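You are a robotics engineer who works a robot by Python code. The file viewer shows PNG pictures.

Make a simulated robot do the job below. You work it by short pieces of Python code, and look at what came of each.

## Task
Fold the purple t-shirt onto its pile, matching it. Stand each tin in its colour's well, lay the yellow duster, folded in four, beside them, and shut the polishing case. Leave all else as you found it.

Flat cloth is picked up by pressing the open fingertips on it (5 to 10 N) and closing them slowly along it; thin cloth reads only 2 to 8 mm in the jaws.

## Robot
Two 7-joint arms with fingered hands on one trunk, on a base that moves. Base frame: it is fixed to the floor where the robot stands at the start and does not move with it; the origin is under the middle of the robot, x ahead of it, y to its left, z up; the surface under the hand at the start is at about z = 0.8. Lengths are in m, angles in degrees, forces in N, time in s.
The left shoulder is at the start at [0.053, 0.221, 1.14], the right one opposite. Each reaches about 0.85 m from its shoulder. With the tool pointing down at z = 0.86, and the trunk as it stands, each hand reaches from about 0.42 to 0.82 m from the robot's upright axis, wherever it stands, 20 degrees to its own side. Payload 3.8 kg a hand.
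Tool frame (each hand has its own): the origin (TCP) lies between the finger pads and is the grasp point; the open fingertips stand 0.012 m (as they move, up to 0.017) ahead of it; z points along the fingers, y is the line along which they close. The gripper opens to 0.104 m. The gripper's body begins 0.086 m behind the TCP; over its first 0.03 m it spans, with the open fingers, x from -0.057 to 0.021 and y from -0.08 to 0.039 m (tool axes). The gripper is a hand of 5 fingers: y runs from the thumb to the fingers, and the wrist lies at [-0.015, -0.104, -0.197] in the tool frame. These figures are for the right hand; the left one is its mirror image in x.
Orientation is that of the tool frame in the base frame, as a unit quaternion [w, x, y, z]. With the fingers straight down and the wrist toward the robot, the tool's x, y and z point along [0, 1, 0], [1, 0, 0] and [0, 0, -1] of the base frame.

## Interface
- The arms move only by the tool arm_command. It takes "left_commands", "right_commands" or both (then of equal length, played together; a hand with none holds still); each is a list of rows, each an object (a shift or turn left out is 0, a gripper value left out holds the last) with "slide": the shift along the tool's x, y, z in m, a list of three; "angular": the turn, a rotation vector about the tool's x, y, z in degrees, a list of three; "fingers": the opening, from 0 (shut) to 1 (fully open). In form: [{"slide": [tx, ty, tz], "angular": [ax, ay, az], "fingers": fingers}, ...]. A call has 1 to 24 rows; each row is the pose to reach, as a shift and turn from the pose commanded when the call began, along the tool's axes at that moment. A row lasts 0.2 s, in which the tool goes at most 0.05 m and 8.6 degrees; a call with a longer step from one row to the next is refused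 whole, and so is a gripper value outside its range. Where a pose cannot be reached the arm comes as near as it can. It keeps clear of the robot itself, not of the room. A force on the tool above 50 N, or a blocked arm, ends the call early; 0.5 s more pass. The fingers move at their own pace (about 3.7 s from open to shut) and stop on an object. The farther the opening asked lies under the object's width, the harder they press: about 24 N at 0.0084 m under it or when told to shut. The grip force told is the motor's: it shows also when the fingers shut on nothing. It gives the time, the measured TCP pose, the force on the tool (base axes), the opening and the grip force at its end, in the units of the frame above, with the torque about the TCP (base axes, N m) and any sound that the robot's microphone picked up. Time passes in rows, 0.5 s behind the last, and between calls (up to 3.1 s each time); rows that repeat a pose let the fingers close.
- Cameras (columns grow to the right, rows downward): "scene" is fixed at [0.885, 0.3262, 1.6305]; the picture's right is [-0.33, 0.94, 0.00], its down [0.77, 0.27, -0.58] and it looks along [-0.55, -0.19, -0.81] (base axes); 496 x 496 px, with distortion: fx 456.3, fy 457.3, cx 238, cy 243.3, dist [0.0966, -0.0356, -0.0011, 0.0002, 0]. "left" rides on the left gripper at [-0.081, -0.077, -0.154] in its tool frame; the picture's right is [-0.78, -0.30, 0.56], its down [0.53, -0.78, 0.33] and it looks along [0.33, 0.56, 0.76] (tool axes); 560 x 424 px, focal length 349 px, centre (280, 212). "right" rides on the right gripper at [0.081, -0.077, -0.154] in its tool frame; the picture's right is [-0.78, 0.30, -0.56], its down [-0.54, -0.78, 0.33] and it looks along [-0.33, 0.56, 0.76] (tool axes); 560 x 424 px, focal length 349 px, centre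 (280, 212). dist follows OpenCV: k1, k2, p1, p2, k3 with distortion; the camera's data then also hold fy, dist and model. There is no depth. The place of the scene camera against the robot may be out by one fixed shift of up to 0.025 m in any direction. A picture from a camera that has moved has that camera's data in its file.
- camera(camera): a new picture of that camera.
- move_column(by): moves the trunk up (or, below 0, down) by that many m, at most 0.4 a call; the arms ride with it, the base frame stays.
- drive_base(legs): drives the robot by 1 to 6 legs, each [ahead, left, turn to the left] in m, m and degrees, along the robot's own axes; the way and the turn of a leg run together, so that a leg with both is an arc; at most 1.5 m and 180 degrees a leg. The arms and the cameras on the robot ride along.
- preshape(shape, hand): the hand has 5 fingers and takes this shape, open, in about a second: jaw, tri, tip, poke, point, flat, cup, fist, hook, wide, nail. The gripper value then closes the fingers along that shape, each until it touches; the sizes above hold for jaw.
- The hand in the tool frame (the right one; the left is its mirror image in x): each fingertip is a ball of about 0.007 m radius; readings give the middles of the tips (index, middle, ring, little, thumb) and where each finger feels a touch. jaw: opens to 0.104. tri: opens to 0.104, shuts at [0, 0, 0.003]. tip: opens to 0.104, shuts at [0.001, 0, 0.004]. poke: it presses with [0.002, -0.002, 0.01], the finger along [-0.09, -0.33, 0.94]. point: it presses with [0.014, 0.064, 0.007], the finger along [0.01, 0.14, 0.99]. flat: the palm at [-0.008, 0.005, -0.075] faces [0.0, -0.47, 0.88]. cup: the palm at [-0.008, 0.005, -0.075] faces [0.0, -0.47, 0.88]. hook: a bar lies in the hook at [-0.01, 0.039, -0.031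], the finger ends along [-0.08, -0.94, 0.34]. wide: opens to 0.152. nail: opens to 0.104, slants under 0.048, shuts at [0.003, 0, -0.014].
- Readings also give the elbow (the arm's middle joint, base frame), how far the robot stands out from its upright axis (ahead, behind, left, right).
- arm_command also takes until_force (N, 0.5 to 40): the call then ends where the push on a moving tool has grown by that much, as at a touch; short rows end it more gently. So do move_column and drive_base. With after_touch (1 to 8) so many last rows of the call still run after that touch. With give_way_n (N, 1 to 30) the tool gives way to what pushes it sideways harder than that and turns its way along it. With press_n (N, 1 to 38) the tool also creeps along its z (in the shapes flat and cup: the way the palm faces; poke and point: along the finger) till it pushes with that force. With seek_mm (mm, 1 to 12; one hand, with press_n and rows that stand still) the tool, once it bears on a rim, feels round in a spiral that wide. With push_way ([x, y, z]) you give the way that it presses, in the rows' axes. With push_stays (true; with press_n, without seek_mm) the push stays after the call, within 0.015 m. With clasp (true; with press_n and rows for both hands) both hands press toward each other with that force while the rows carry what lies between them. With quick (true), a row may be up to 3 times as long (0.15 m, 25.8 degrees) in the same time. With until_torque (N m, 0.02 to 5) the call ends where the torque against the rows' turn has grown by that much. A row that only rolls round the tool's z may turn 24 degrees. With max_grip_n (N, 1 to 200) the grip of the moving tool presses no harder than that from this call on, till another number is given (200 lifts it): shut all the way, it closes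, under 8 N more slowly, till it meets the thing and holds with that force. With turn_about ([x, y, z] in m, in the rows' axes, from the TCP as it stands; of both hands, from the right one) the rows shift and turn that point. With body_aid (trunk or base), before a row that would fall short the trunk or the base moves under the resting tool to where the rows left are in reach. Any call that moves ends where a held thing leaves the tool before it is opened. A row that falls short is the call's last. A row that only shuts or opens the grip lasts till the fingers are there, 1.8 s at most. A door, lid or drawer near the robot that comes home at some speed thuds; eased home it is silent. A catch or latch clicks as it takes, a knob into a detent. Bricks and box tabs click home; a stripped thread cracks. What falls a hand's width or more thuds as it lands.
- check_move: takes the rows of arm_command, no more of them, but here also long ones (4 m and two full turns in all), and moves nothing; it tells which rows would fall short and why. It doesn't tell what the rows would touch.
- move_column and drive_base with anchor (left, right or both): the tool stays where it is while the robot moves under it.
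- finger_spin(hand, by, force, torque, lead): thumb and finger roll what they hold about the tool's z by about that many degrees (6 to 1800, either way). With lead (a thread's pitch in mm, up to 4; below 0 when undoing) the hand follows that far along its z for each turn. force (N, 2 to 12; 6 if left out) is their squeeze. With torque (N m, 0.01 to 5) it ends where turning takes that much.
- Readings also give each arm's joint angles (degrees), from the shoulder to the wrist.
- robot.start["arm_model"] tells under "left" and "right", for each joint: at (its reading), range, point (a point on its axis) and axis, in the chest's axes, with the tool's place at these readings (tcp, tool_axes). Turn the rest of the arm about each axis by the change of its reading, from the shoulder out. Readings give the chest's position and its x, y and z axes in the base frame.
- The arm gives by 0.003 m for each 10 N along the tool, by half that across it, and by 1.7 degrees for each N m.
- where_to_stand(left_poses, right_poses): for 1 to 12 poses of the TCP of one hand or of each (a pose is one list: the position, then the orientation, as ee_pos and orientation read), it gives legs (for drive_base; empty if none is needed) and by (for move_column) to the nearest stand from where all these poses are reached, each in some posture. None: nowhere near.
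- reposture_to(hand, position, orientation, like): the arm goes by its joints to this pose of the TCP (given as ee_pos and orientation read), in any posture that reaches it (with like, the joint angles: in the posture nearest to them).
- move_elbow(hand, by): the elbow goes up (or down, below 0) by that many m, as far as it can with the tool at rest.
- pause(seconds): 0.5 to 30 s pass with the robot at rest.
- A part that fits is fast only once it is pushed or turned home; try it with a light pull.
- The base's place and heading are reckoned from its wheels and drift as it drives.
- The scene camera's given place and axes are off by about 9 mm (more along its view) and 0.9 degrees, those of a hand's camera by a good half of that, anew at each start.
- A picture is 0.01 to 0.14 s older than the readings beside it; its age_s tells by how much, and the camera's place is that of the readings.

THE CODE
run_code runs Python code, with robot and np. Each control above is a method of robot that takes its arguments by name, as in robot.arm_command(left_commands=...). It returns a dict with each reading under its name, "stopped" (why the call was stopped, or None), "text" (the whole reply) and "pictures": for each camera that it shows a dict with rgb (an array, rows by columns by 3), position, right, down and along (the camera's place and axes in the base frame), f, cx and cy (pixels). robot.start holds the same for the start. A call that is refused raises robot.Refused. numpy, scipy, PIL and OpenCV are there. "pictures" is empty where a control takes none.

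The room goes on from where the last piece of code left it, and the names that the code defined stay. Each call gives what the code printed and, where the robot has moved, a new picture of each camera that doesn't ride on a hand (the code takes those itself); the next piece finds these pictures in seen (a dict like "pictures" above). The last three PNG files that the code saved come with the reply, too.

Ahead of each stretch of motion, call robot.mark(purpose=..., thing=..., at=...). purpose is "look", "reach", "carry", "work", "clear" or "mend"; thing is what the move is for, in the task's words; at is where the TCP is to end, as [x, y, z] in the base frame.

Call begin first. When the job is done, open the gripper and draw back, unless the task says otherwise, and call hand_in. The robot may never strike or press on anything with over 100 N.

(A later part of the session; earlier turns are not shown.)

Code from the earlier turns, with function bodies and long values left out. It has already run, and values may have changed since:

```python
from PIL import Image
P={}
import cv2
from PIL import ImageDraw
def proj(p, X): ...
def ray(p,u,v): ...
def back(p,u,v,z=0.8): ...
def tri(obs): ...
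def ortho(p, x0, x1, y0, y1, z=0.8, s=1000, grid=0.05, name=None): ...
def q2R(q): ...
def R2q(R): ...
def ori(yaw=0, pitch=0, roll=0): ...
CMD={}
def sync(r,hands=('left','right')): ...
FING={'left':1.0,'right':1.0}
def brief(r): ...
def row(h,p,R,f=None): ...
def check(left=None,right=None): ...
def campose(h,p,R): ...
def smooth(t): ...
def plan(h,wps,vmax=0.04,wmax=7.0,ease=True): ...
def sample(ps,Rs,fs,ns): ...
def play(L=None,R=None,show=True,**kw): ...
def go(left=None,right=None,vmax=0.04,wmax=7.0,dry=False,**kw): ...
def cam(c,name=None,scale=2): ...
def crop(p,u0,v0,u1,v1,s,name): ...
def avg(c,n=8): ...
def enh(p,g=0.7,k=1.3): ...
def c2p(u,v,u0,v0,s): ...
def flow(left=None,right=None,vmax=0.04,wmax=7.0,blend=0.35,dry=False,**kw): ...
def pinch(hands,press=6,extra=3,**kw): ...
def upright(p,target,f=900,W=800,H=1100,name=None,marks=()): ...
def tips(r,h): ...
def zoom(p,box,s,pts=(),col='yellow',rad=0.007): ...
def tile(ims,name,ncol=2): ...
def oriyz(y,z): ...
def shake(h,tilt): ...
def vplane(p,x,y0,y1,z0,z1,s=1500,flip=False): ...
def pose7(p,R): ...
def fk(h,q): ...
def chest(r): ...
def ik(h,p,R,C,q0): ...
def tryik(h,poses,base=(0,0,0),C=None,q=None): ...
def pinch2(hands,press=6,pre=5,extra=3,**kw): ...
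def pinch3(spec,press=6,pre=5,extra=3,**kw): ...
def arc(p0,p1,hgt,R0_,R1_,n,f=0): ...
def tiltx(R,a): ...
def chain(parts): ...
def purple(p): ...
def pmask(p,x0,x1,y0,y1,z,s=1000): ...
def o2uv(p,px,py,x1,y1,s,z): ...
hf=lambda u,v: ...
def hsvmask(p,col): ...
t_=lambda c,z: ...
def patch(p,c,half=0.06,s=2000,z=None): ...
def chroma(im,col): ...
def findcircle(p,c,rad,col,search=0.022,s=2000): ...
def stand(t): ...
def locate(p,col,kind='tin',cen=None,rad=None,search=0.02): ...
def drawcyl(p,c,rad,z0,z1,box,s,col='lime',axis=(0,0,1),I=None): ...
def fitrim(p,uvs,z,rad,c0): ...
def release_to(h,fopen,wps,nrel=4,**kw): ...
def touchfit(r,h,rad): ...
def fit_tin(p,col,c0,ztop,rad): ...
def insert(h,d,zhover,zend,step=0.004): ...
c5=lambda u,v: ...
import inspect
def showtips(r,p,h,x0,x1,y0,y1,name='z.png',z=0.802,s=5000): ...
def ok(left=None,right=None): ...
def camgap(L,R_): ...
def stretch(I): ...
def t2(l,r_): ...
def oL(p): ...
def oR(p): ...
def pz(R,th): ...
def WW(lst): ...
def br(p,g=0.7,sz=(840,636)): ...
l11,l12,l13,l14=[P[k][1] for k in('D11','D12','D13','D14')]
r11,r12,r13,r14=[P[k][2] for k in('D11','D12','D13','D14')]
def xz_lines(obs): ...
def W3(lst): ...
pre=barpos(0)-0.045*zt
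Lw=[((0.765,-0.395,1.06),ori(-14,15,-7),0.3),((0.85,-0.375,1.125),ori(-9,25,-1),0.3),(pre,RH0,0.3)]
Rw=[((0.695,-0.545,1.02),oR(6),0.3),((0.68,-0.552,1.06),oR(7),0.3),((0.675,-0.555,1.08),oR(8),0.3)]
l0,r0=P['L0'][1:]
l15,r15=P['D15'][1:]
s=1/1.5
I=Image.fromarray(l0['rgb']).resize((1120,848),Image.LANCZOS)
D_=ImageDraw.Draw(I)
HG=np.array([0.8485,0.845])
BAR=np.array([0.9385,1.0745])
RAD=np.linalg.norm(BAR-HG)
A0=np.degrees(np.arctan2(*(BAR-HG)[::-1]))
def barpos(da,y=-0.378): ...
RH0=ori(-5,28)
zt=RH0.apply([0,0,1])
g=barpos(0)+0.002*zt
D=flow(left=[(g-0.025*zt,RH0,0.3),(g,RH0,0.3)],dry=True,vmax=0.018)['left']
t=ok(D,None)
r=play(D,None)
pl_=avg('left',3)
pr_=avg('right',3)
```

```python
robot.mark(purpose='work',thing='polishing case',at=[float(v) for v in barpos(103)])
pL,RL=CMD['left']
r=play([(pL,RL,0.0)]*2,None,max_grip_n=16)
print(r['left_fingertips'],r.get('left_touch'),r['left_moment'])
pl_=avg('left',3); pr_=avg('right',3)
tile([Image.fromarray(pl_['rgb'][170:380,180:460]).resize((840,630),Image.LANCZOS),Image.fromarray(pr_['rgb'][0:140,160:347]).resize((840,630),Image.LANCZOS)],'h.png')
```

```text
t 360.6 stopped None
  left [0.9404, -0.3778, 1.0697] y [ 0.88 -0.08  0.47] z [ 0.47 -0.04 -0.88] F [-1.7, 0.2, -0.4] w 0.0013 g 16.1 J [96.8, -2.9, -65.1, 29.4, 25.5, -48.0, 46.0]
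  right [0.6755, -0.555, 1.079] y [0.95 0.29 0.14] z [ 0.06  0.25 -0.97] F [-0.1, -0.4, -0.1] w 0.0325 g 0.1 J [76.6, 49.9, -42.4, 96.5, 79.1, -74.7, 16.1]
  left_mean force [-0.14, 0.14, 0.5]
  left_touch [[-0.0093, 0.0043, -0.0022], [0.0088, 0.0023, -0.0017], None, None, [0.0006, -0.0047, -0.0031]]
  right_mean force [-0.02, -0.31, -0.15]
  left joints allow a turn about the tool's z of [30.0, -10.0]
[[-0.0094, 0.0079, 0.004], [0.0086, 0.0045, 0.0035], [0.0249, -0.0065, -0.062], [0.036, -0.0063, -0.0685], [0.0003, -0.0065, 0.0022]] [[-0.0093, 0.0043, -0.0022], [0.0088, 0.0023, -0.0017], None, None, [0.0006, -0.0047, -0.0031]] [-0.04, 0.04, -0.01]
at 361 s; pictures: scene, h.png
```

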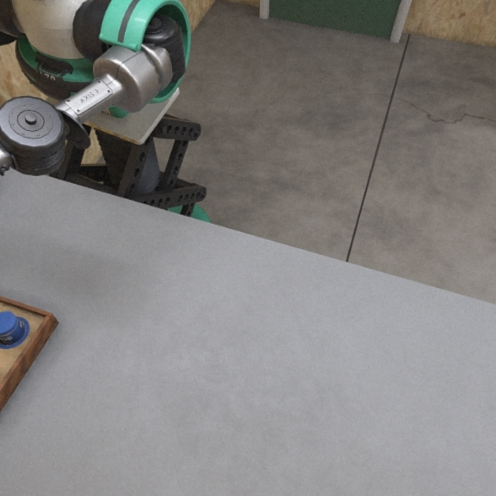

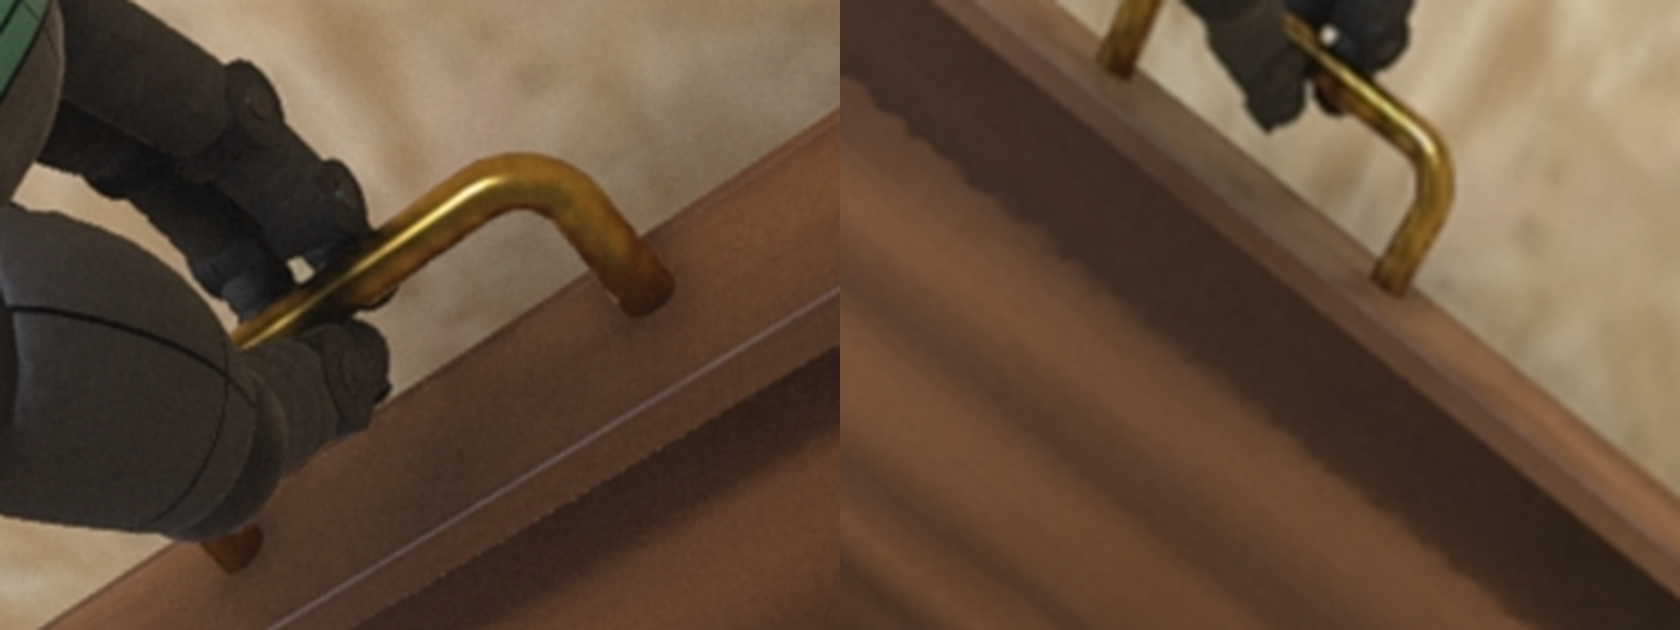

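```python
BAR=np.array([0.937,1.0755]); RAD=np.linalg.norm(BAR-HG); A0=np.degrees(np.arctan2(*(BAR-HG)[::-1]))
bt=np.array([0,-0.0005,-0.0065])
def lidpose(da,dr=0.0):
    R=ori(-5,28+(52-28)*min(da,103)/103); a=np.radians(A0+da)
    b=np.array([HG[0]+(RAD+dr)*np.cos(a),-0.378,HG[1]+(RAD+dr)*np.sin(a)])
    return (b-R.apply(bt),R,0.0)
allp=[lidpose(d) for d in(2,6,12,18,24,30,35,45,55,65,75,85,95,100,104,107)]
print(ok(allp,None)[:200])
r=play([lidpose(d,-0.001) for d in(1.5,5,10,15.5,21,26.5,31.5,35)],None)
print(r['left_fingertips'],r.get('left_touch'),r['left_moment'],np.round(CMD['left'][0],4))
pl_=avg('left',3); pr_=avg('right',3); P['L1']=(None,pl_,pr_)
tile([br(pl_,1),br(pr_,1)],'h.png')
```

```text
every row is in reach
left fingertips at the last pose, as now bent (base frame): [[0.614, -0.389, 0.862], [0.613, -0.37, 0.861], [0.556, -0.349, 0.891], [0.553, -0.338, 0.895], [0.604, -0.379, 0.852]
t 362.7 stopped None
  left [0.7947, -0.3778, 1.0767] y [ 0.81 -0.06  0.59] z [ 0.59 -0.05 -0.81] F [2.2, 1.8, -8.1] w 0.0001 g 15.7 J [84.8, 21.3, -68.5, 92.9, 9.9, -77.3, 68.1]
  right [0.6763, -0.5552, 1.079] y [0.95 0.29 0.14] z [ 0.06  0.25 -0.97] F [0.0, -0.3, 0.0] w 0.0325 g 0.1 J [76.6, 49.9, -42.3, 96.5, 79.1, -74.7, 16.1]
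  left_touch [[-0.0082, 0.0052, -0.0041], [0.008, 0.0018, -0.0009], None, None, [-0.0001, -0.004, -0.0052]]
  left joints allow a turn about the tool's z of [140.0, -100.0]
[[-0.0087, 0.005, 0.0046], [0.0098, 0.0039, 0.0011], [0.0253, -0.0041, -0.0657], [0.0373, -0.005, -0.0698], [0.0001, -0.0064, 0.0018]] [[-0.0082, 0.0052, -0.0041], [0.008, 0.0018, -0.0009], None, None, [-0.0001, -0.004, -0.0052]] [-0.05, -0.01, -0.04] [ 0.7932 -0.3784  1.0787]
at 363 s; pictures: scene, h.png
```

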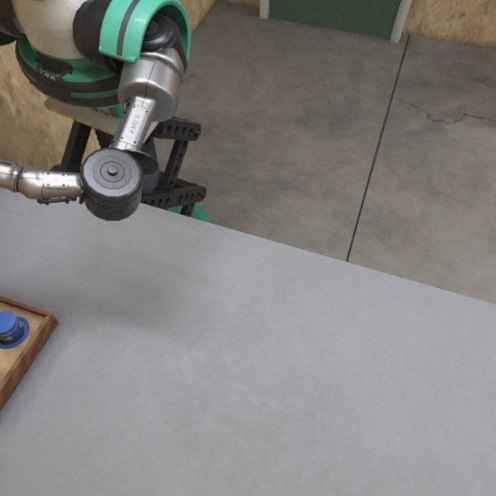

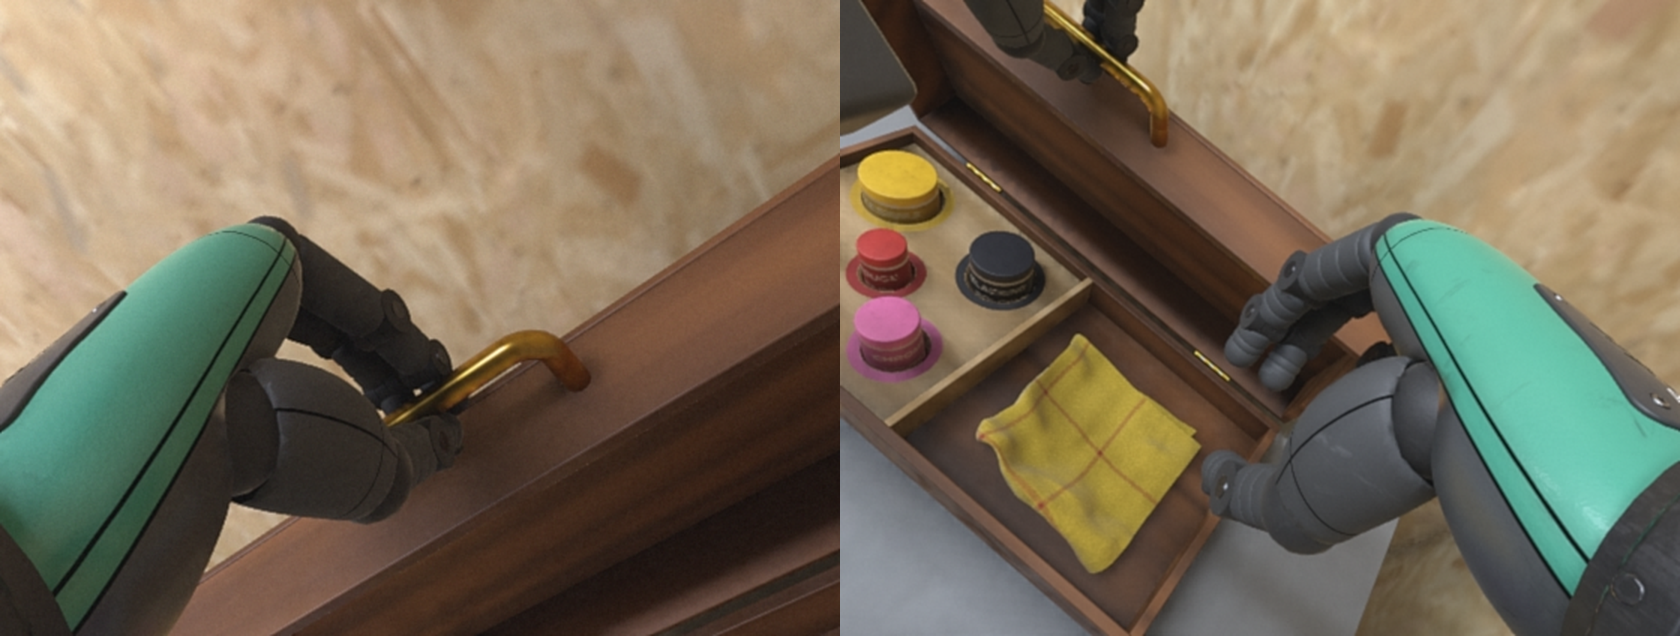

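```python
ds=[37,41.5,47.5,54,60.5,67,73.5,79.5,85,89.5,92]
r=play([lidpose(d,-0.004-0.001*(d-35)/57) for d in ds],None)
print(r['left_fingertips'],r.get('left_touch'),r['left_moment'],np.round(CMD['left'][0],4))
ps=avg('scene',3); pl_=avg('left',3); pr_=avg('right',3); P['L2']=(ps,pl_,pr_)
tile([br(pl_,1),br(pr_,1)],'h.png')
```

```text
t 365.3 stopped None
  left [0.6275, -0.3777, 0.921] y [ 0.65 -0.06  0.76] z [ 0.76 -0.07 -0.65] F [6.2, 1.8, -4.0] w 0.0 g 15.7 J [66.6, 26.5, -93.4, 117.7, -29.7, -95.6, 92.3]
  right [0.6762, -0.555, 1.0793] y [0.95 0.29 0.14] z [ 0.06  0.25 -0.97] F [0.3, 0.3, -0.3] w 0.0325 g 0.1 J [76.6, 49.9, -42.4, 96.5, 79.1, -74.7, 16.1]
  left_touch [[-0.008, 0.0047, -0.005], None, None, None, [0.0025, -0.002, -0.0041]]
  left joints allow a turn about the tool's z of [120.0, -80.0]
[[-0.0074, 0.0049, 0.0032], [0.0101, 0.0013, 0.0003], [0.0253, -0.0041, -0.0657], [0.0373, -0.005, -0.0698], [0.0013, -0.0038, 0.0017]] [[-0.008, 0.0047, -0.005], None, None, None, [0.0025, -0.002, -0.0041]] [-0.04, 0.03, -0.05] [ 0.625  -0.3785  0.9199]
at 365 s; pictures: scene, h.png
```

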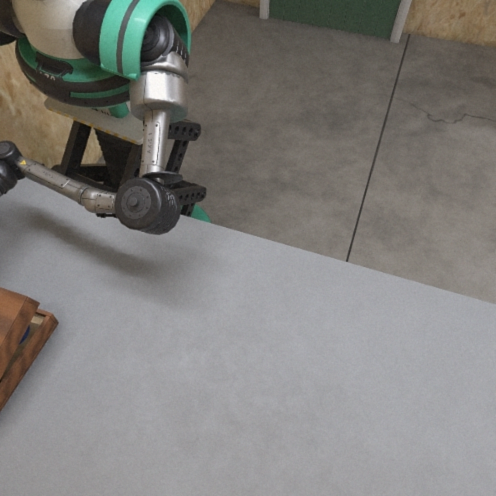

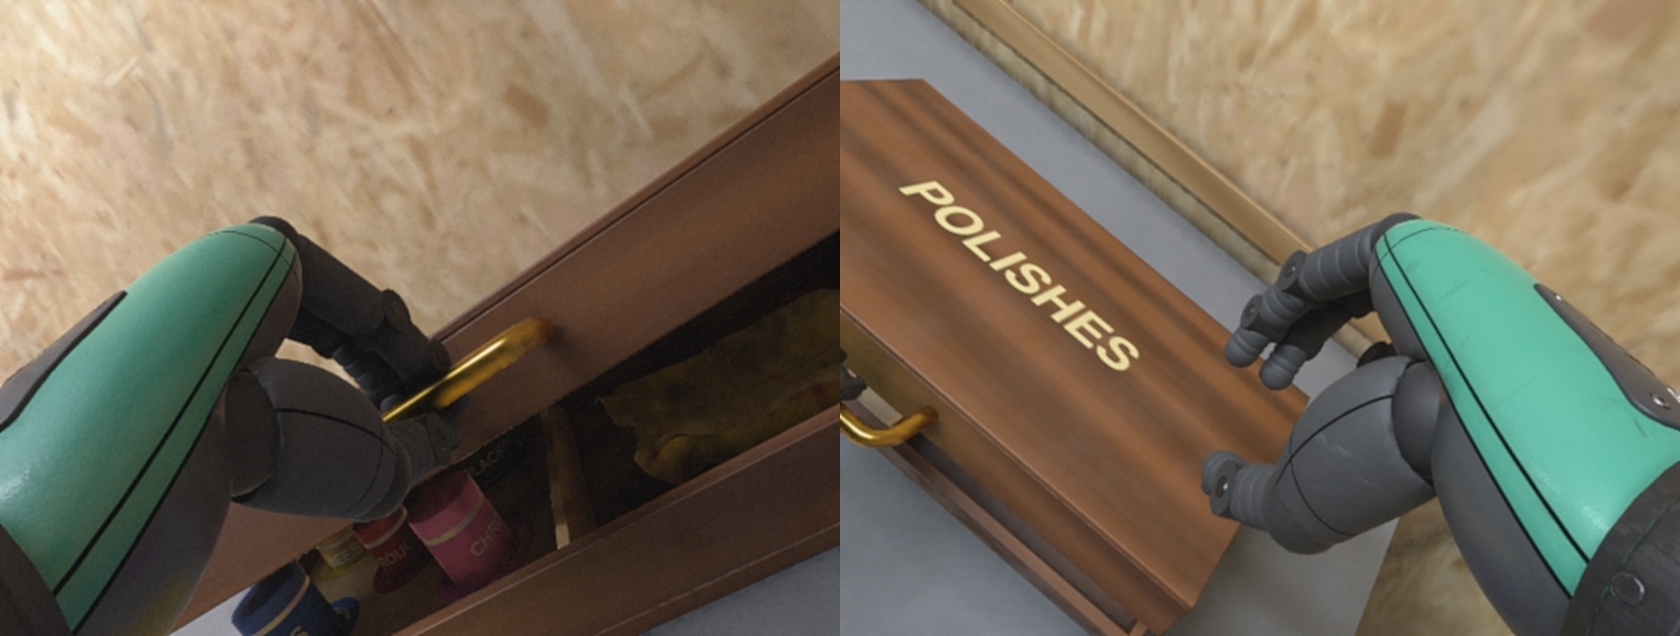

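```python
print(r['left_elbow'])
rows=[lidpose(d,dr) for d,dr in((93.5,-0.007),(95.5,-0.008),(97.5,-0.008),(99.5,-0.008),(101,-0.008),(102.2,-0.008),(103.2,-0.008),(104.2,-0.008),(105.2,-0.008),(106.2,-0.008),(107.2,-0.008),(108.2,-0.008))]
t=ok(rows,None); print(t[:120])
if r['left_elbow'][2]>0.905 and t.startswith('every'):
    r=play(rows,None,until_force=8)
    print(r['text'])
    ps=avg('scene',3); pl_=avg('left',4); pr_=avg('right',4); P['L3']=(ps,pl_,pr_)
    tile([br(pl_,0.8),br(pr_,1)],'h.png')
```

```text
[0.4459, -0.0179, 0.9969]
every row is in reach
left fingertips at the last pose, as now bent (base frame): [[0.62, -0.386, 0.855], [0.618, -0.369
t 368.9 stopped stopped in row 12 (left hand): the force on the tool changed by as much as was asked; the commanded pose now lies on the row's line, as far along as the tool got
  left [0.6157, -0.3781, 0.8621] y [ 0.61 -0.05  0.79] z [ 0.79 -0.08 -0.61] F [2.1, 2.0, -2.4] w 0.0 g 15.6 J [61.2, 24.9, -99.0, 110.7, -39.3, -94.6, 99.8]
  right [0.6752, -0.5547, 1.0792] y [0.95 0.29 0.14] z [ 0.06  0.25 -0.97] F [0.3, 0.2, -0.2] w 0.0325 g 0.2 J [76.5, 49.9, -42.4, 96.5, 79.1, -74.7, 16.0]
  left_touch [[-0.0104, 0.0086, -0.0107], None, None, None, [0.0011, -0.0009, -0.0036]]
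  left joints allow a turn about the tool's z of [130.0, -100.0]
  stopped in row 12 (left hand) the force on the tool changed by as much as was asked; the commanded pose now lies on the row's line, as far along as the tool got
time_s: 368.9
left_ee_pos: [0.6157, -0.3781, 0.8621]
left_orientation: [0.328, 0.661, 0.608, 0.293]
left_force: [2.1, 2.0, -2.4]
left_moment: [-0.02, 0.05, -0.04]
left_gripper_width: 0.0
left_finger_force: 15.6
left_shape: tri
left_fingertips: [[-0.0089, 0.0041, 0.0041], [0.0093, 0.0037, 0.0022], [0.0253, -0.0041, -0.0657], [0.0373, -0.005, -0.0698], [0.0002, -0.0018, 0.0021]]
left_touch: [[-0.0104, 0.0086, -0.0107], -, -, -, [0.0011, -0.0009, -0.0036]]
left_joint angles: [61.2, 24.9, -99.0, 110.7, -39.3, -94.6, 99.8]
left_elbow: [0.4309, -0.023, 0.972]
right_ee_pos: [0.6752, -0.5547, 1.0792]
right_orientation: [-0.049, 0.583, 0.802, 0.122]
right_force: [0.3, 0.2, -0.2]
right_moment: [0.0, 0.02, 0.0]
right_gripper_width: 0.0325
right_finger_force: 0.2
right_shape: tri
right_fingertips: [[0.009, 0.023, 0.0041], [-0.0093, 0.0219, 0.0048], [-0.0254, -0.007, -0.0547], [-0.0359, -0.0083, -0.062], [-0.0016, -0.024, 0.0026]]
right_joint angles: [76.5, 49.9, -42.4, 96.5, 79.1, -74.7, 16.0]
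right_elbow: [0.3059, -0.763, 1.0881]
left joints allow a turn about the tool's z of: [130.0, -100.0]
trunk travel left (down, up): [-0.222, 0.235]
robot x, y, heading: [0.1151, -0.3015, -8.1]
stands out: [0.65, 0.38, 0.37, 0.51]
chest position: [0.1323, -0.3022, 1.1488]
chest axes: [[0.9798, -0.1368, -0.1456], [0.1382, 0.9904, -0.0003], [0.1443, -0.0198, 0.9893]]
stopped in row 12 (left hand): the force on the tool changed by as much as was asked; the commanded pose now lies on the row's line, as far along as the tool got
at 369 s; pictures: scene, h.png
```

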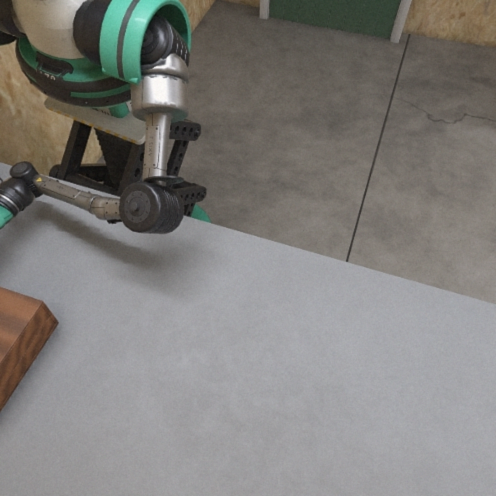

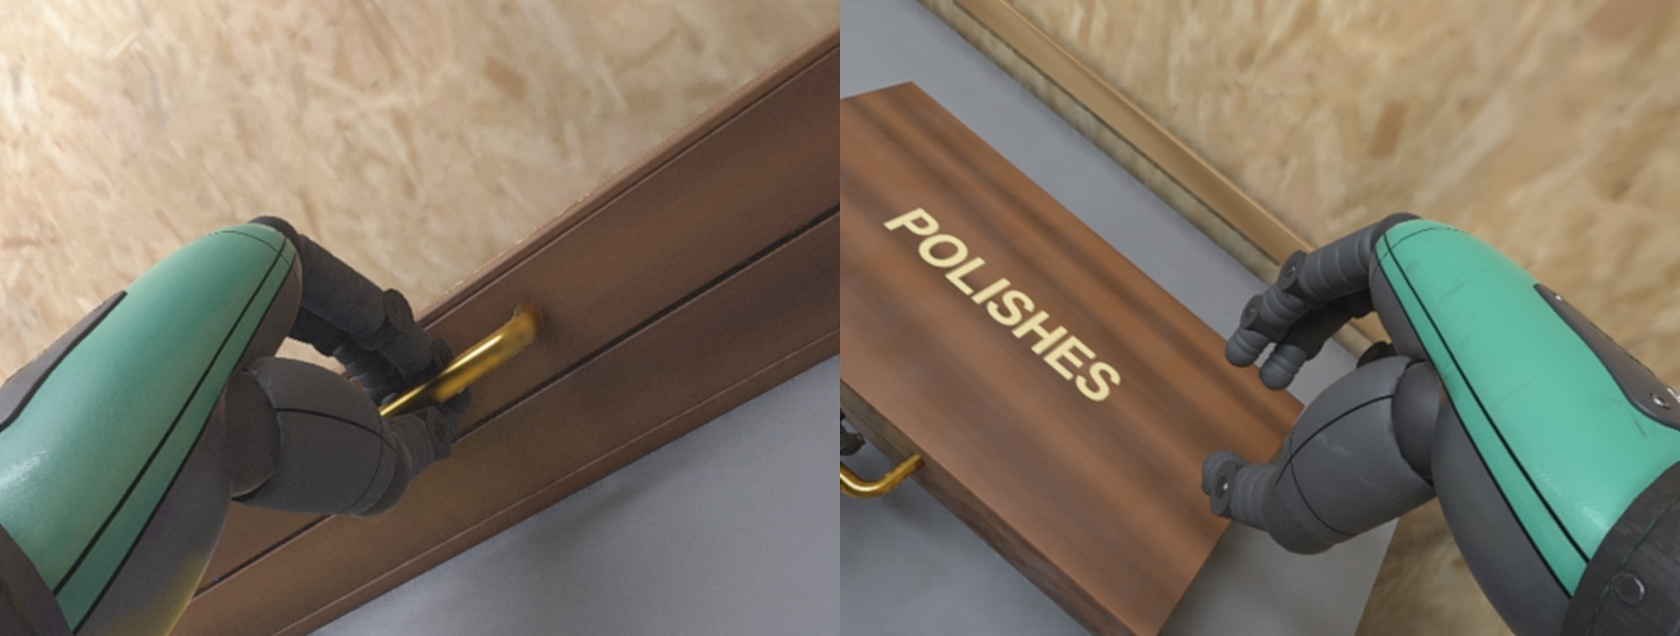

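```python
ps=avg('scene',16); pl_=avg('left',10)
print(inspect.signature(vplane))
def wall(p,f,a0,a1,z0,z1,s):
    A=np.arange(a0,a1,np.sign(a1-a0)/s); Z=np.arange(z1,z0,-1/s); AA,ZZ=np.meshgrid(A,Z)
    uv=proj(p,f(AA,ZZ)).astype(np.float32); im=cv2.remap(p['rgb'],uv[...,0],uv[...,1],cv2.INTER_CUBIC)
    I=Image.fromarray((255*(im/255.)**0.6).astype(np.uint8)); D_=ImageDraw.Draw(I)
    for z in np.arange(np.ceil(z0*100)/100,z1,0.01): D_.line([(0,(z1-z)*s),(12,(z1-z)*s)],fill=(0,255,255)); D_.text((14,(z1-z)*s-5),f'{z:.2f}',fill=(0,255,255))
    return I
I1=wall(pl_,lambda a,z:np.stack([np.full_like(a,0.637),a,z],-1),-0.30,-0.62,0.785,0.905,5000)
I2=wall(ps,lambda a,z:np.stack([a,np.full_like(a,-0.142),z],-1),0.83,0.60,0.785,0.905,5000)
tile([I1,I2],'z.png',1)
Image.fromarray(ps['rgb'][270:430,0:100]).resize((600,960),Image.LANCZOS).save('s.png')
```

```text
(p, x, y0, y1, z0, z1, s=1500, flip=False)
at 369 s; pictures: z.png, s.png
```

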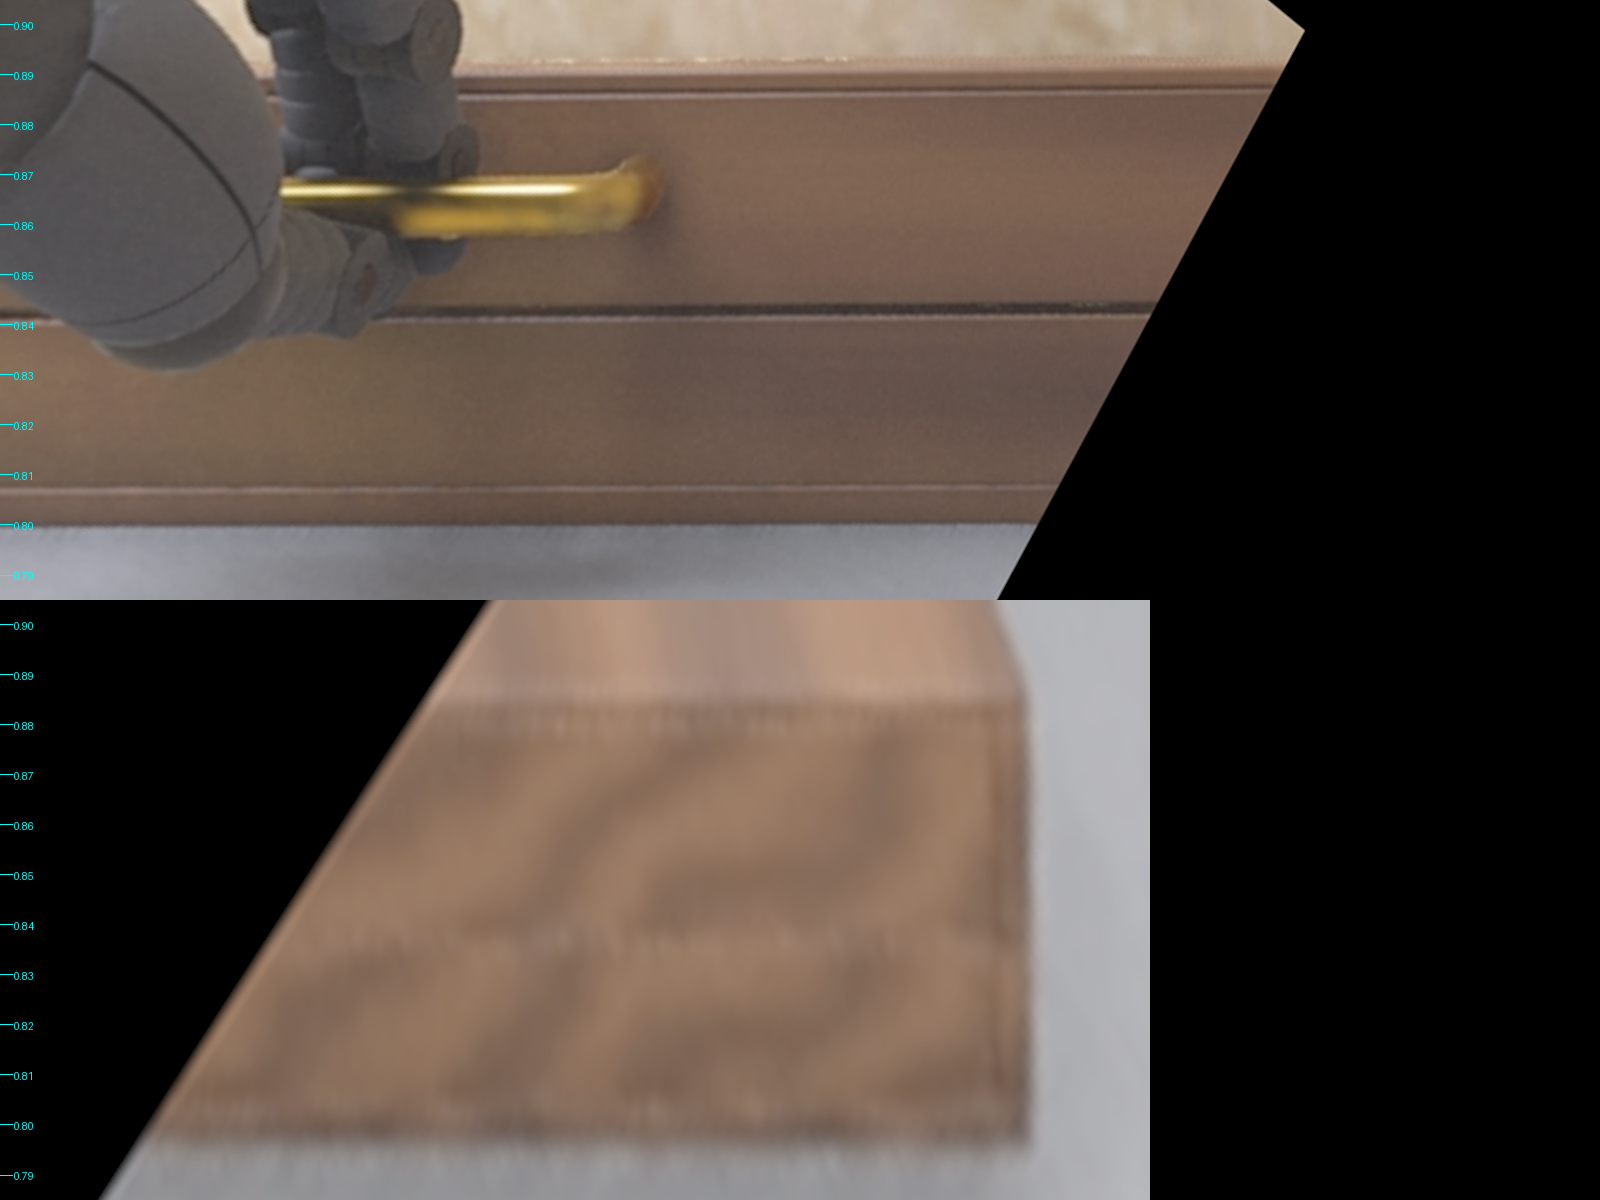

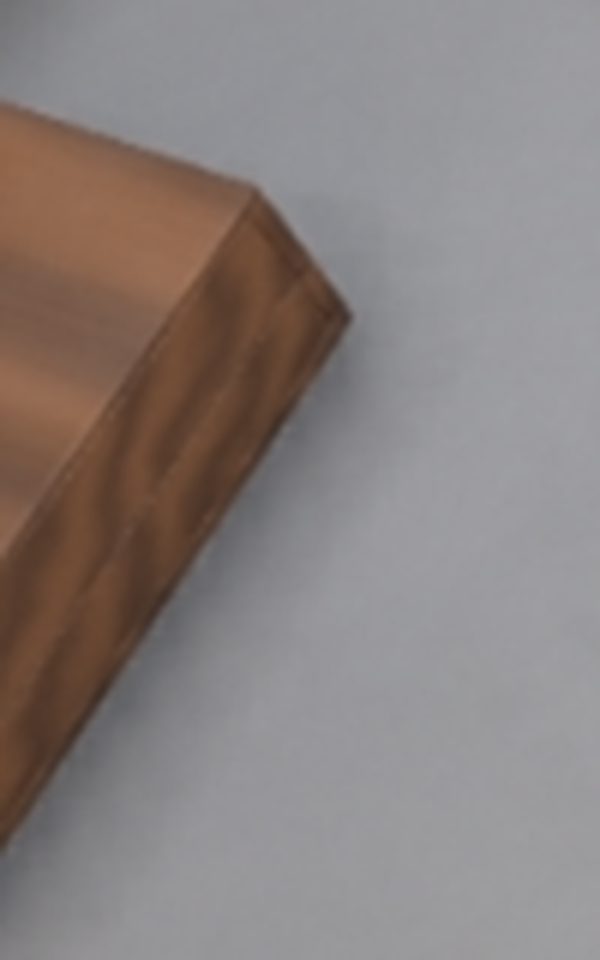

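```python
p0=np.array(r['left_ee_pos']); R_=CMD['left'][1]
r=play([(p0+[0,0,-0.003*k],R_,0.0) for k in(1,2,3,4)],None,until_force=16)
print([l for l in r['text'].split('\n') if 'sound' in l or 'click' in l or 'left_touch' in l or 'left_force' in l])
pl2=avg('left',8)
I2=wall(pl2,lambda a,z:np.stack([np.full_like(a,0.637),a,z],-1),-0.30,-0.62,0.785,0.905,5000)
tile([I1,I2],'z.png',1)
```

```text
t 370.2 stopped None
  left [0.6173, -0.3793, 0.8535] y [ 0.61 -0.04  0.79] z [ 0.79 -0.08 -0.61] F [5.0, 0.8, 8.1] w 0.0 g 16.2 J [60.3, 24.4, -99.1, 108.9, -40.1, -93.9, 100.8]
  right [0.6748, -0.5549, 1.0793] y [0.95 0.29 0.14] z [ 0.06  0.25 -0.97] F [0.2, 0.1, -0.1] w 0.0325 g 0.1 J [76.5, 49.9, -42.4, 96.5, 79.1, -74.6, 16.0]
  left_touch [[-0.0124, 0.0115, -0.0158], None, None, None, None]
  left joints allow a turn about the tool's z of [130.0, -100.0]
['left_force: [5.0, 0.8, 8.1]', 'left_touch: [[-0.0124, 0.0115, -0.0158], -, -, -, -]']
at 370 s; pictures: scene, z.png
```

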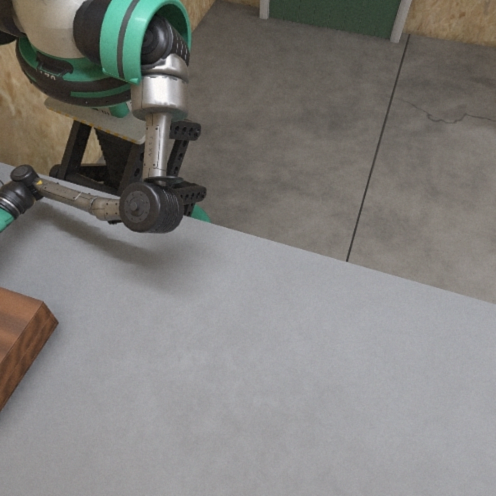

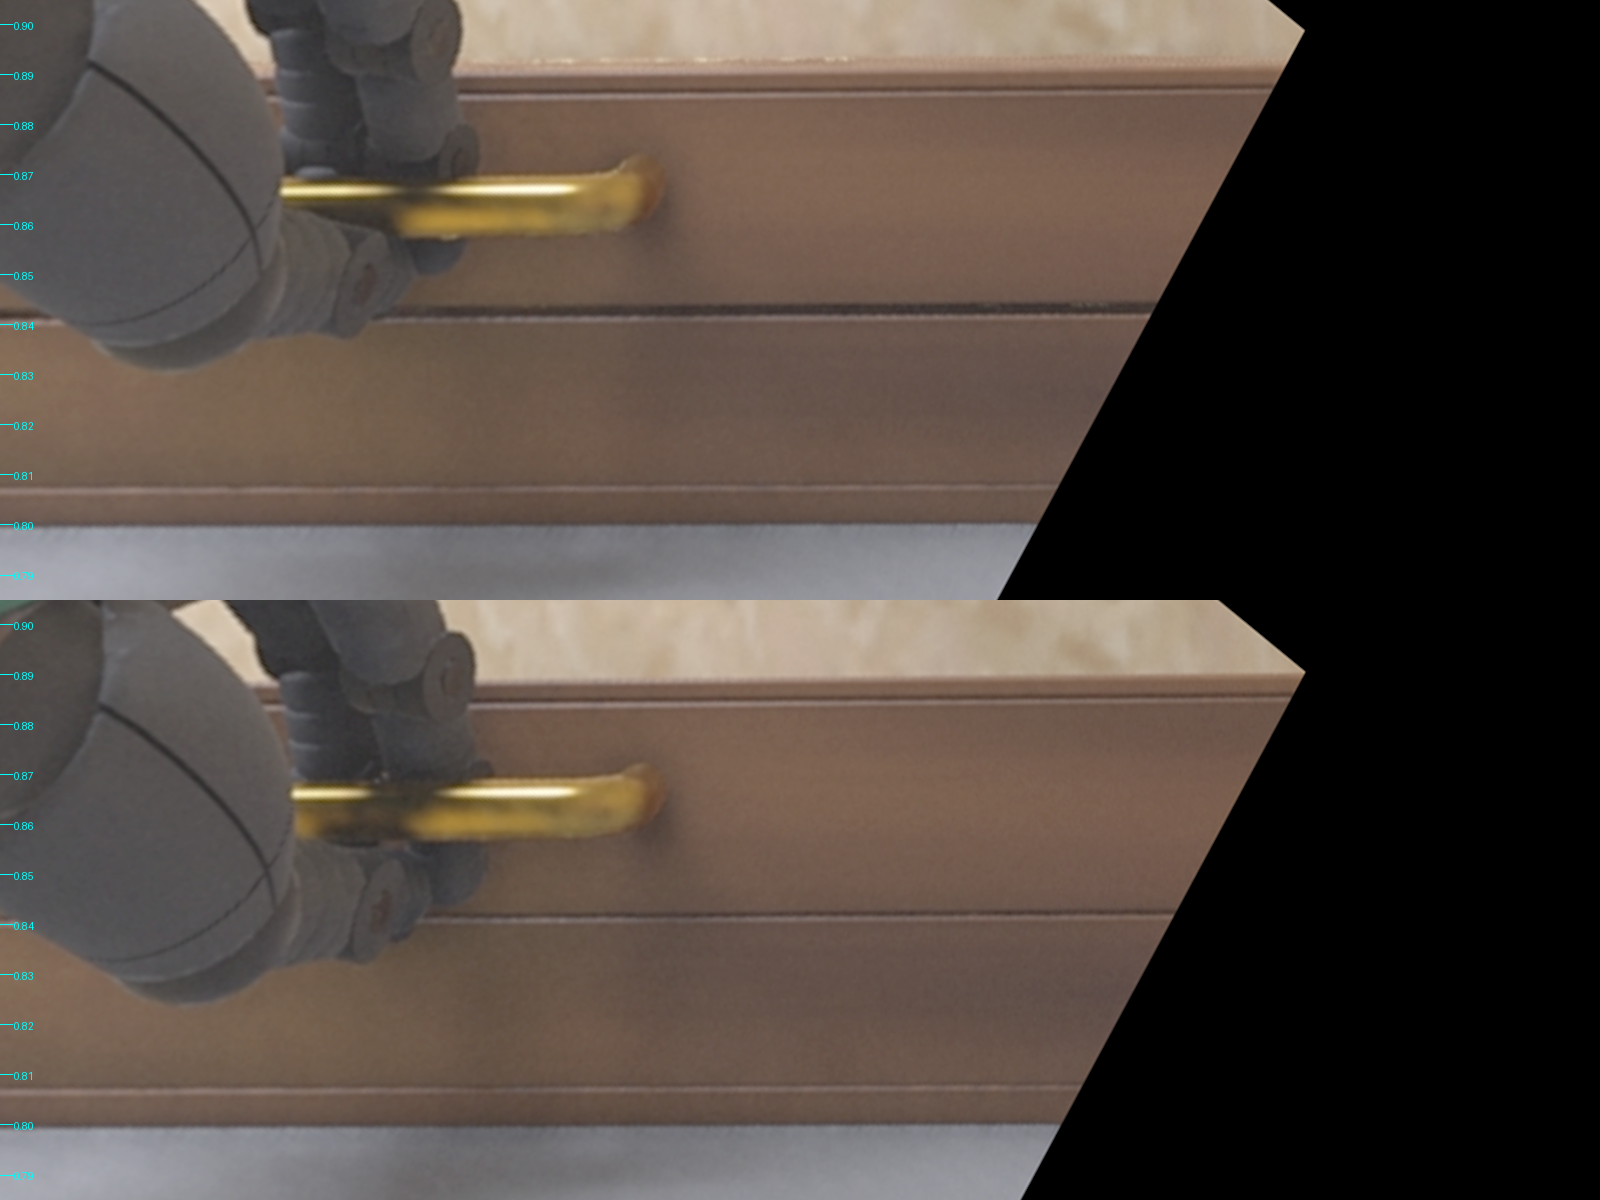

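```python
Rg=CMD['left'][1]
robot.mark(purpose='clear',thing='polishing case',at=[0.58,-0.27,1.05])
L0=[(np.array([x,-0.378,z]),Rg,0.3) for x,z in((0.614,0.859),(0.612,0.862),(0.611,0.864),(0.609,0.867),(0.602,0.872),(0.590,0.881))]
sv=dict(CMD); sf=dict(FING); CMD['left']=L0[-1][:2]; FING['left']=0.3
D=flow(left=[((0.565,-0.372,0.915),ori(-5,48),0.6),((0.565,-0.32,1.0),ori(-8,30),0.6),((0.60,-0.26,1.05),ori(-10,15),0.6)],dry=True,vmax=0.035)['left']
CMD.update(sv); FING.update(sf)
L=L0+D; t=ok(L,None); print(len(L),t[:150])
if t.startswith('every'):
    r=play(L,None); print(r['stands out'])
    ps=avg('scene',4); pl_=avg('left',4); pr_=avg('right',4); P['E0']=(ps,pl_,pr_)
    tile([br(pl_,0.9),br(pr_,1)],'h.png')
```

```text
15 every row is in reach
left fingertips at the last pose, as now bent (base frame): [[0.606, -0.274, 1.048], [0.605, -0.255, 1.049], [0.584, -0.236, 1.1
t 373.6 stopped None
  left [0.5997, -0.2629, 1.0505] y [ 0.95 -0.17  0.25] z [ 0.25 -0.04 -0.97] F [0.1, 0.3, 0.6] w 0.0614 g 0.1 J [71.6, 43.8, -49.1, 134.9, 38.3, -102.1, 62.6]
  right [0.6748, -0.5549, 1.0794] y [0.95 0.29 0.14] z [ 0.06  0.25 -0.97] F [0.2, -0.4, 0.1] w 0.0325 g 0.0 J [76.6, 49.9, -42.3, 96.5, 79.1, -74.7, 16.1]
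  left joints allow a turn about the tool's z of [240.0, -100.0]
[0.65, 0.38, 0.47, 0.51]
at 374 s; pictures: scene, h.png
```

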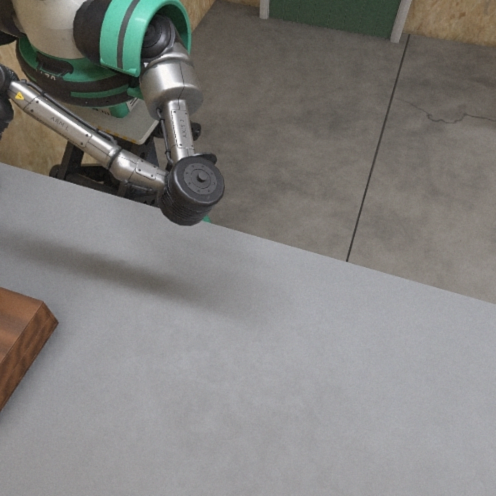

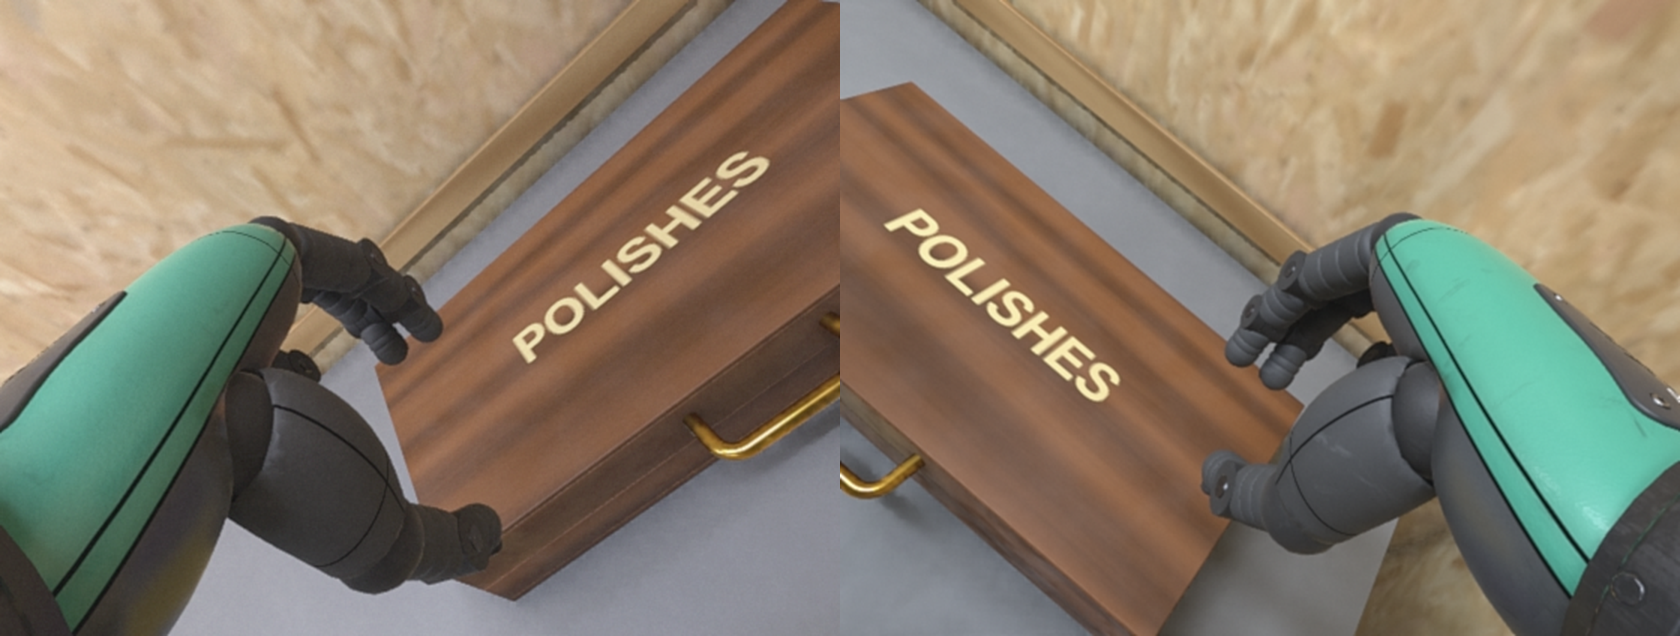

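```python
robot.mark(purpose='clear',thing='polishing case',at=[0.40,-0.50,1.08])
r=robot.drive_base(legs=[[-0.28,0.02,0]]); sync(r); brief(r); print(r['robot x, y, heading'])
ps=avg('scene',4); pl_=avg('left',6); pr_=avg('right',6); P['E1']=(ps,pl_,pr_)
tile([br(pl_,0.9),br(pr_,0.9)],'h.png')
ortho(pr_,0.28,0.68,-0.78,-0.36,0.865,2400,0.05,'o.png')
```

```text
t 375.8 stopped None
  left [0.3226, -0.2052, 1.0487] y [ 0.95 -0.17  0.25] z [ 0.25 -0.04 -0.97] F [0.3, 0.2, 0.3] w 0.0614 g 0.0 J [71.6, 43.8, -49.2, 134.9, 38.1, -102.1, 62.7]
  right [0.3973, -0.4976, 1.0776] y [0.95 0.29 0.14] z [ 0.06  0.25 -0.97] F [0.7, -0.1, -0.5] w 0.0325 g 0.0 J [76.6, 49.9, -42.4, 96.5, 79.1, -74.7, 16.1]
[-0.1594, -0.2405, -8.0]
at 376 s; pictures: scene, h.png, o.png
```

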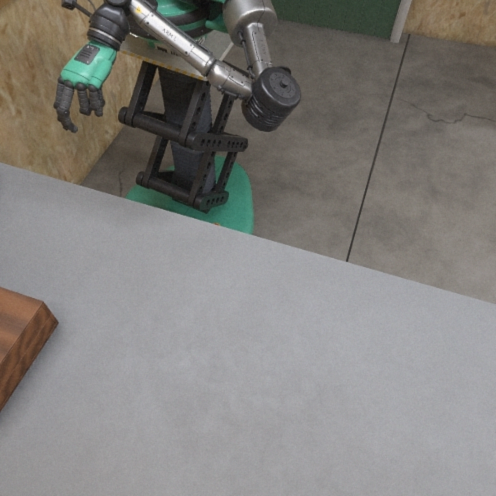

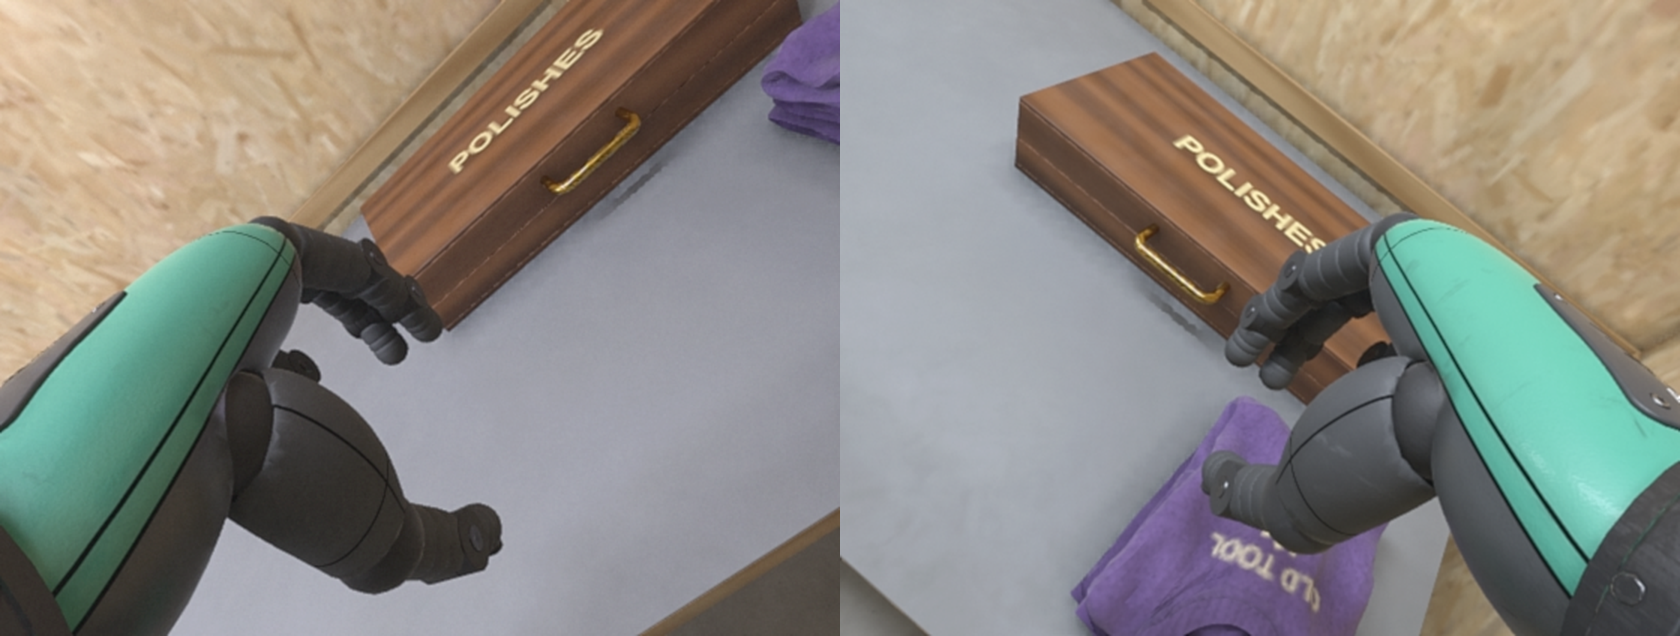

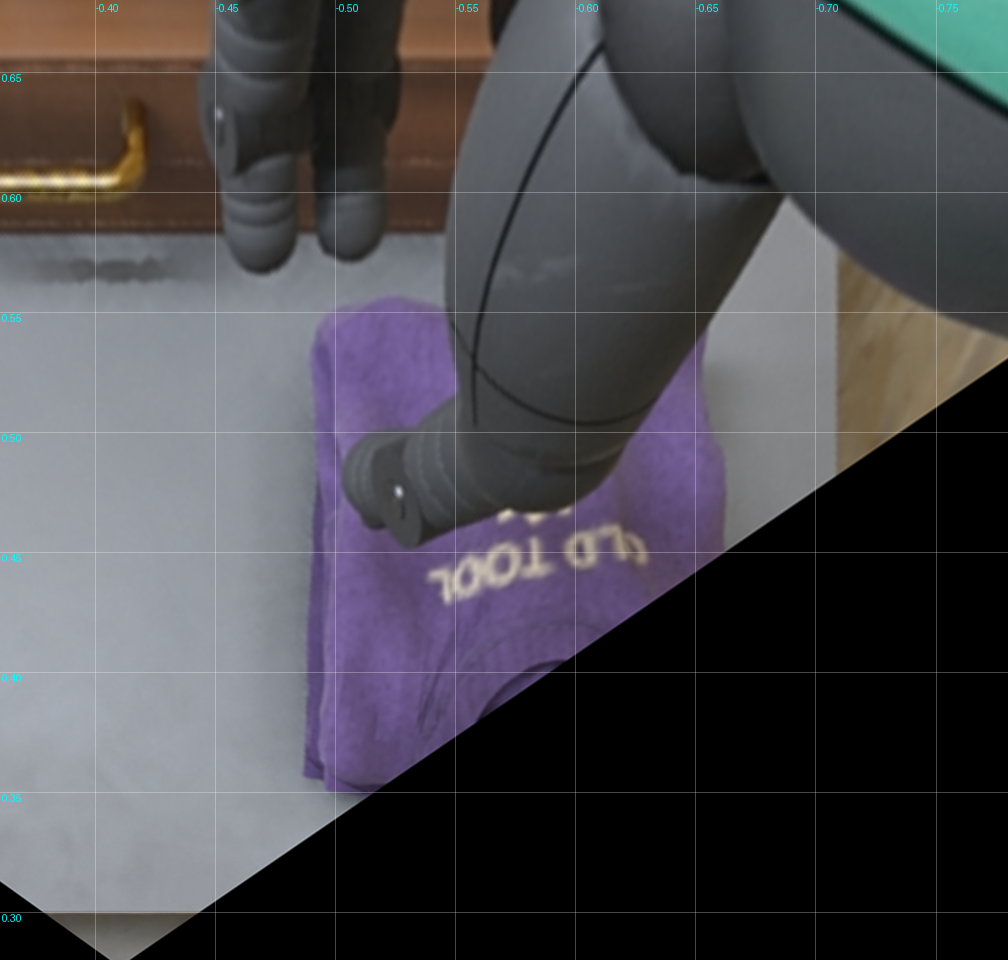

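Request:
hand_in()

```text
Handed in.
```

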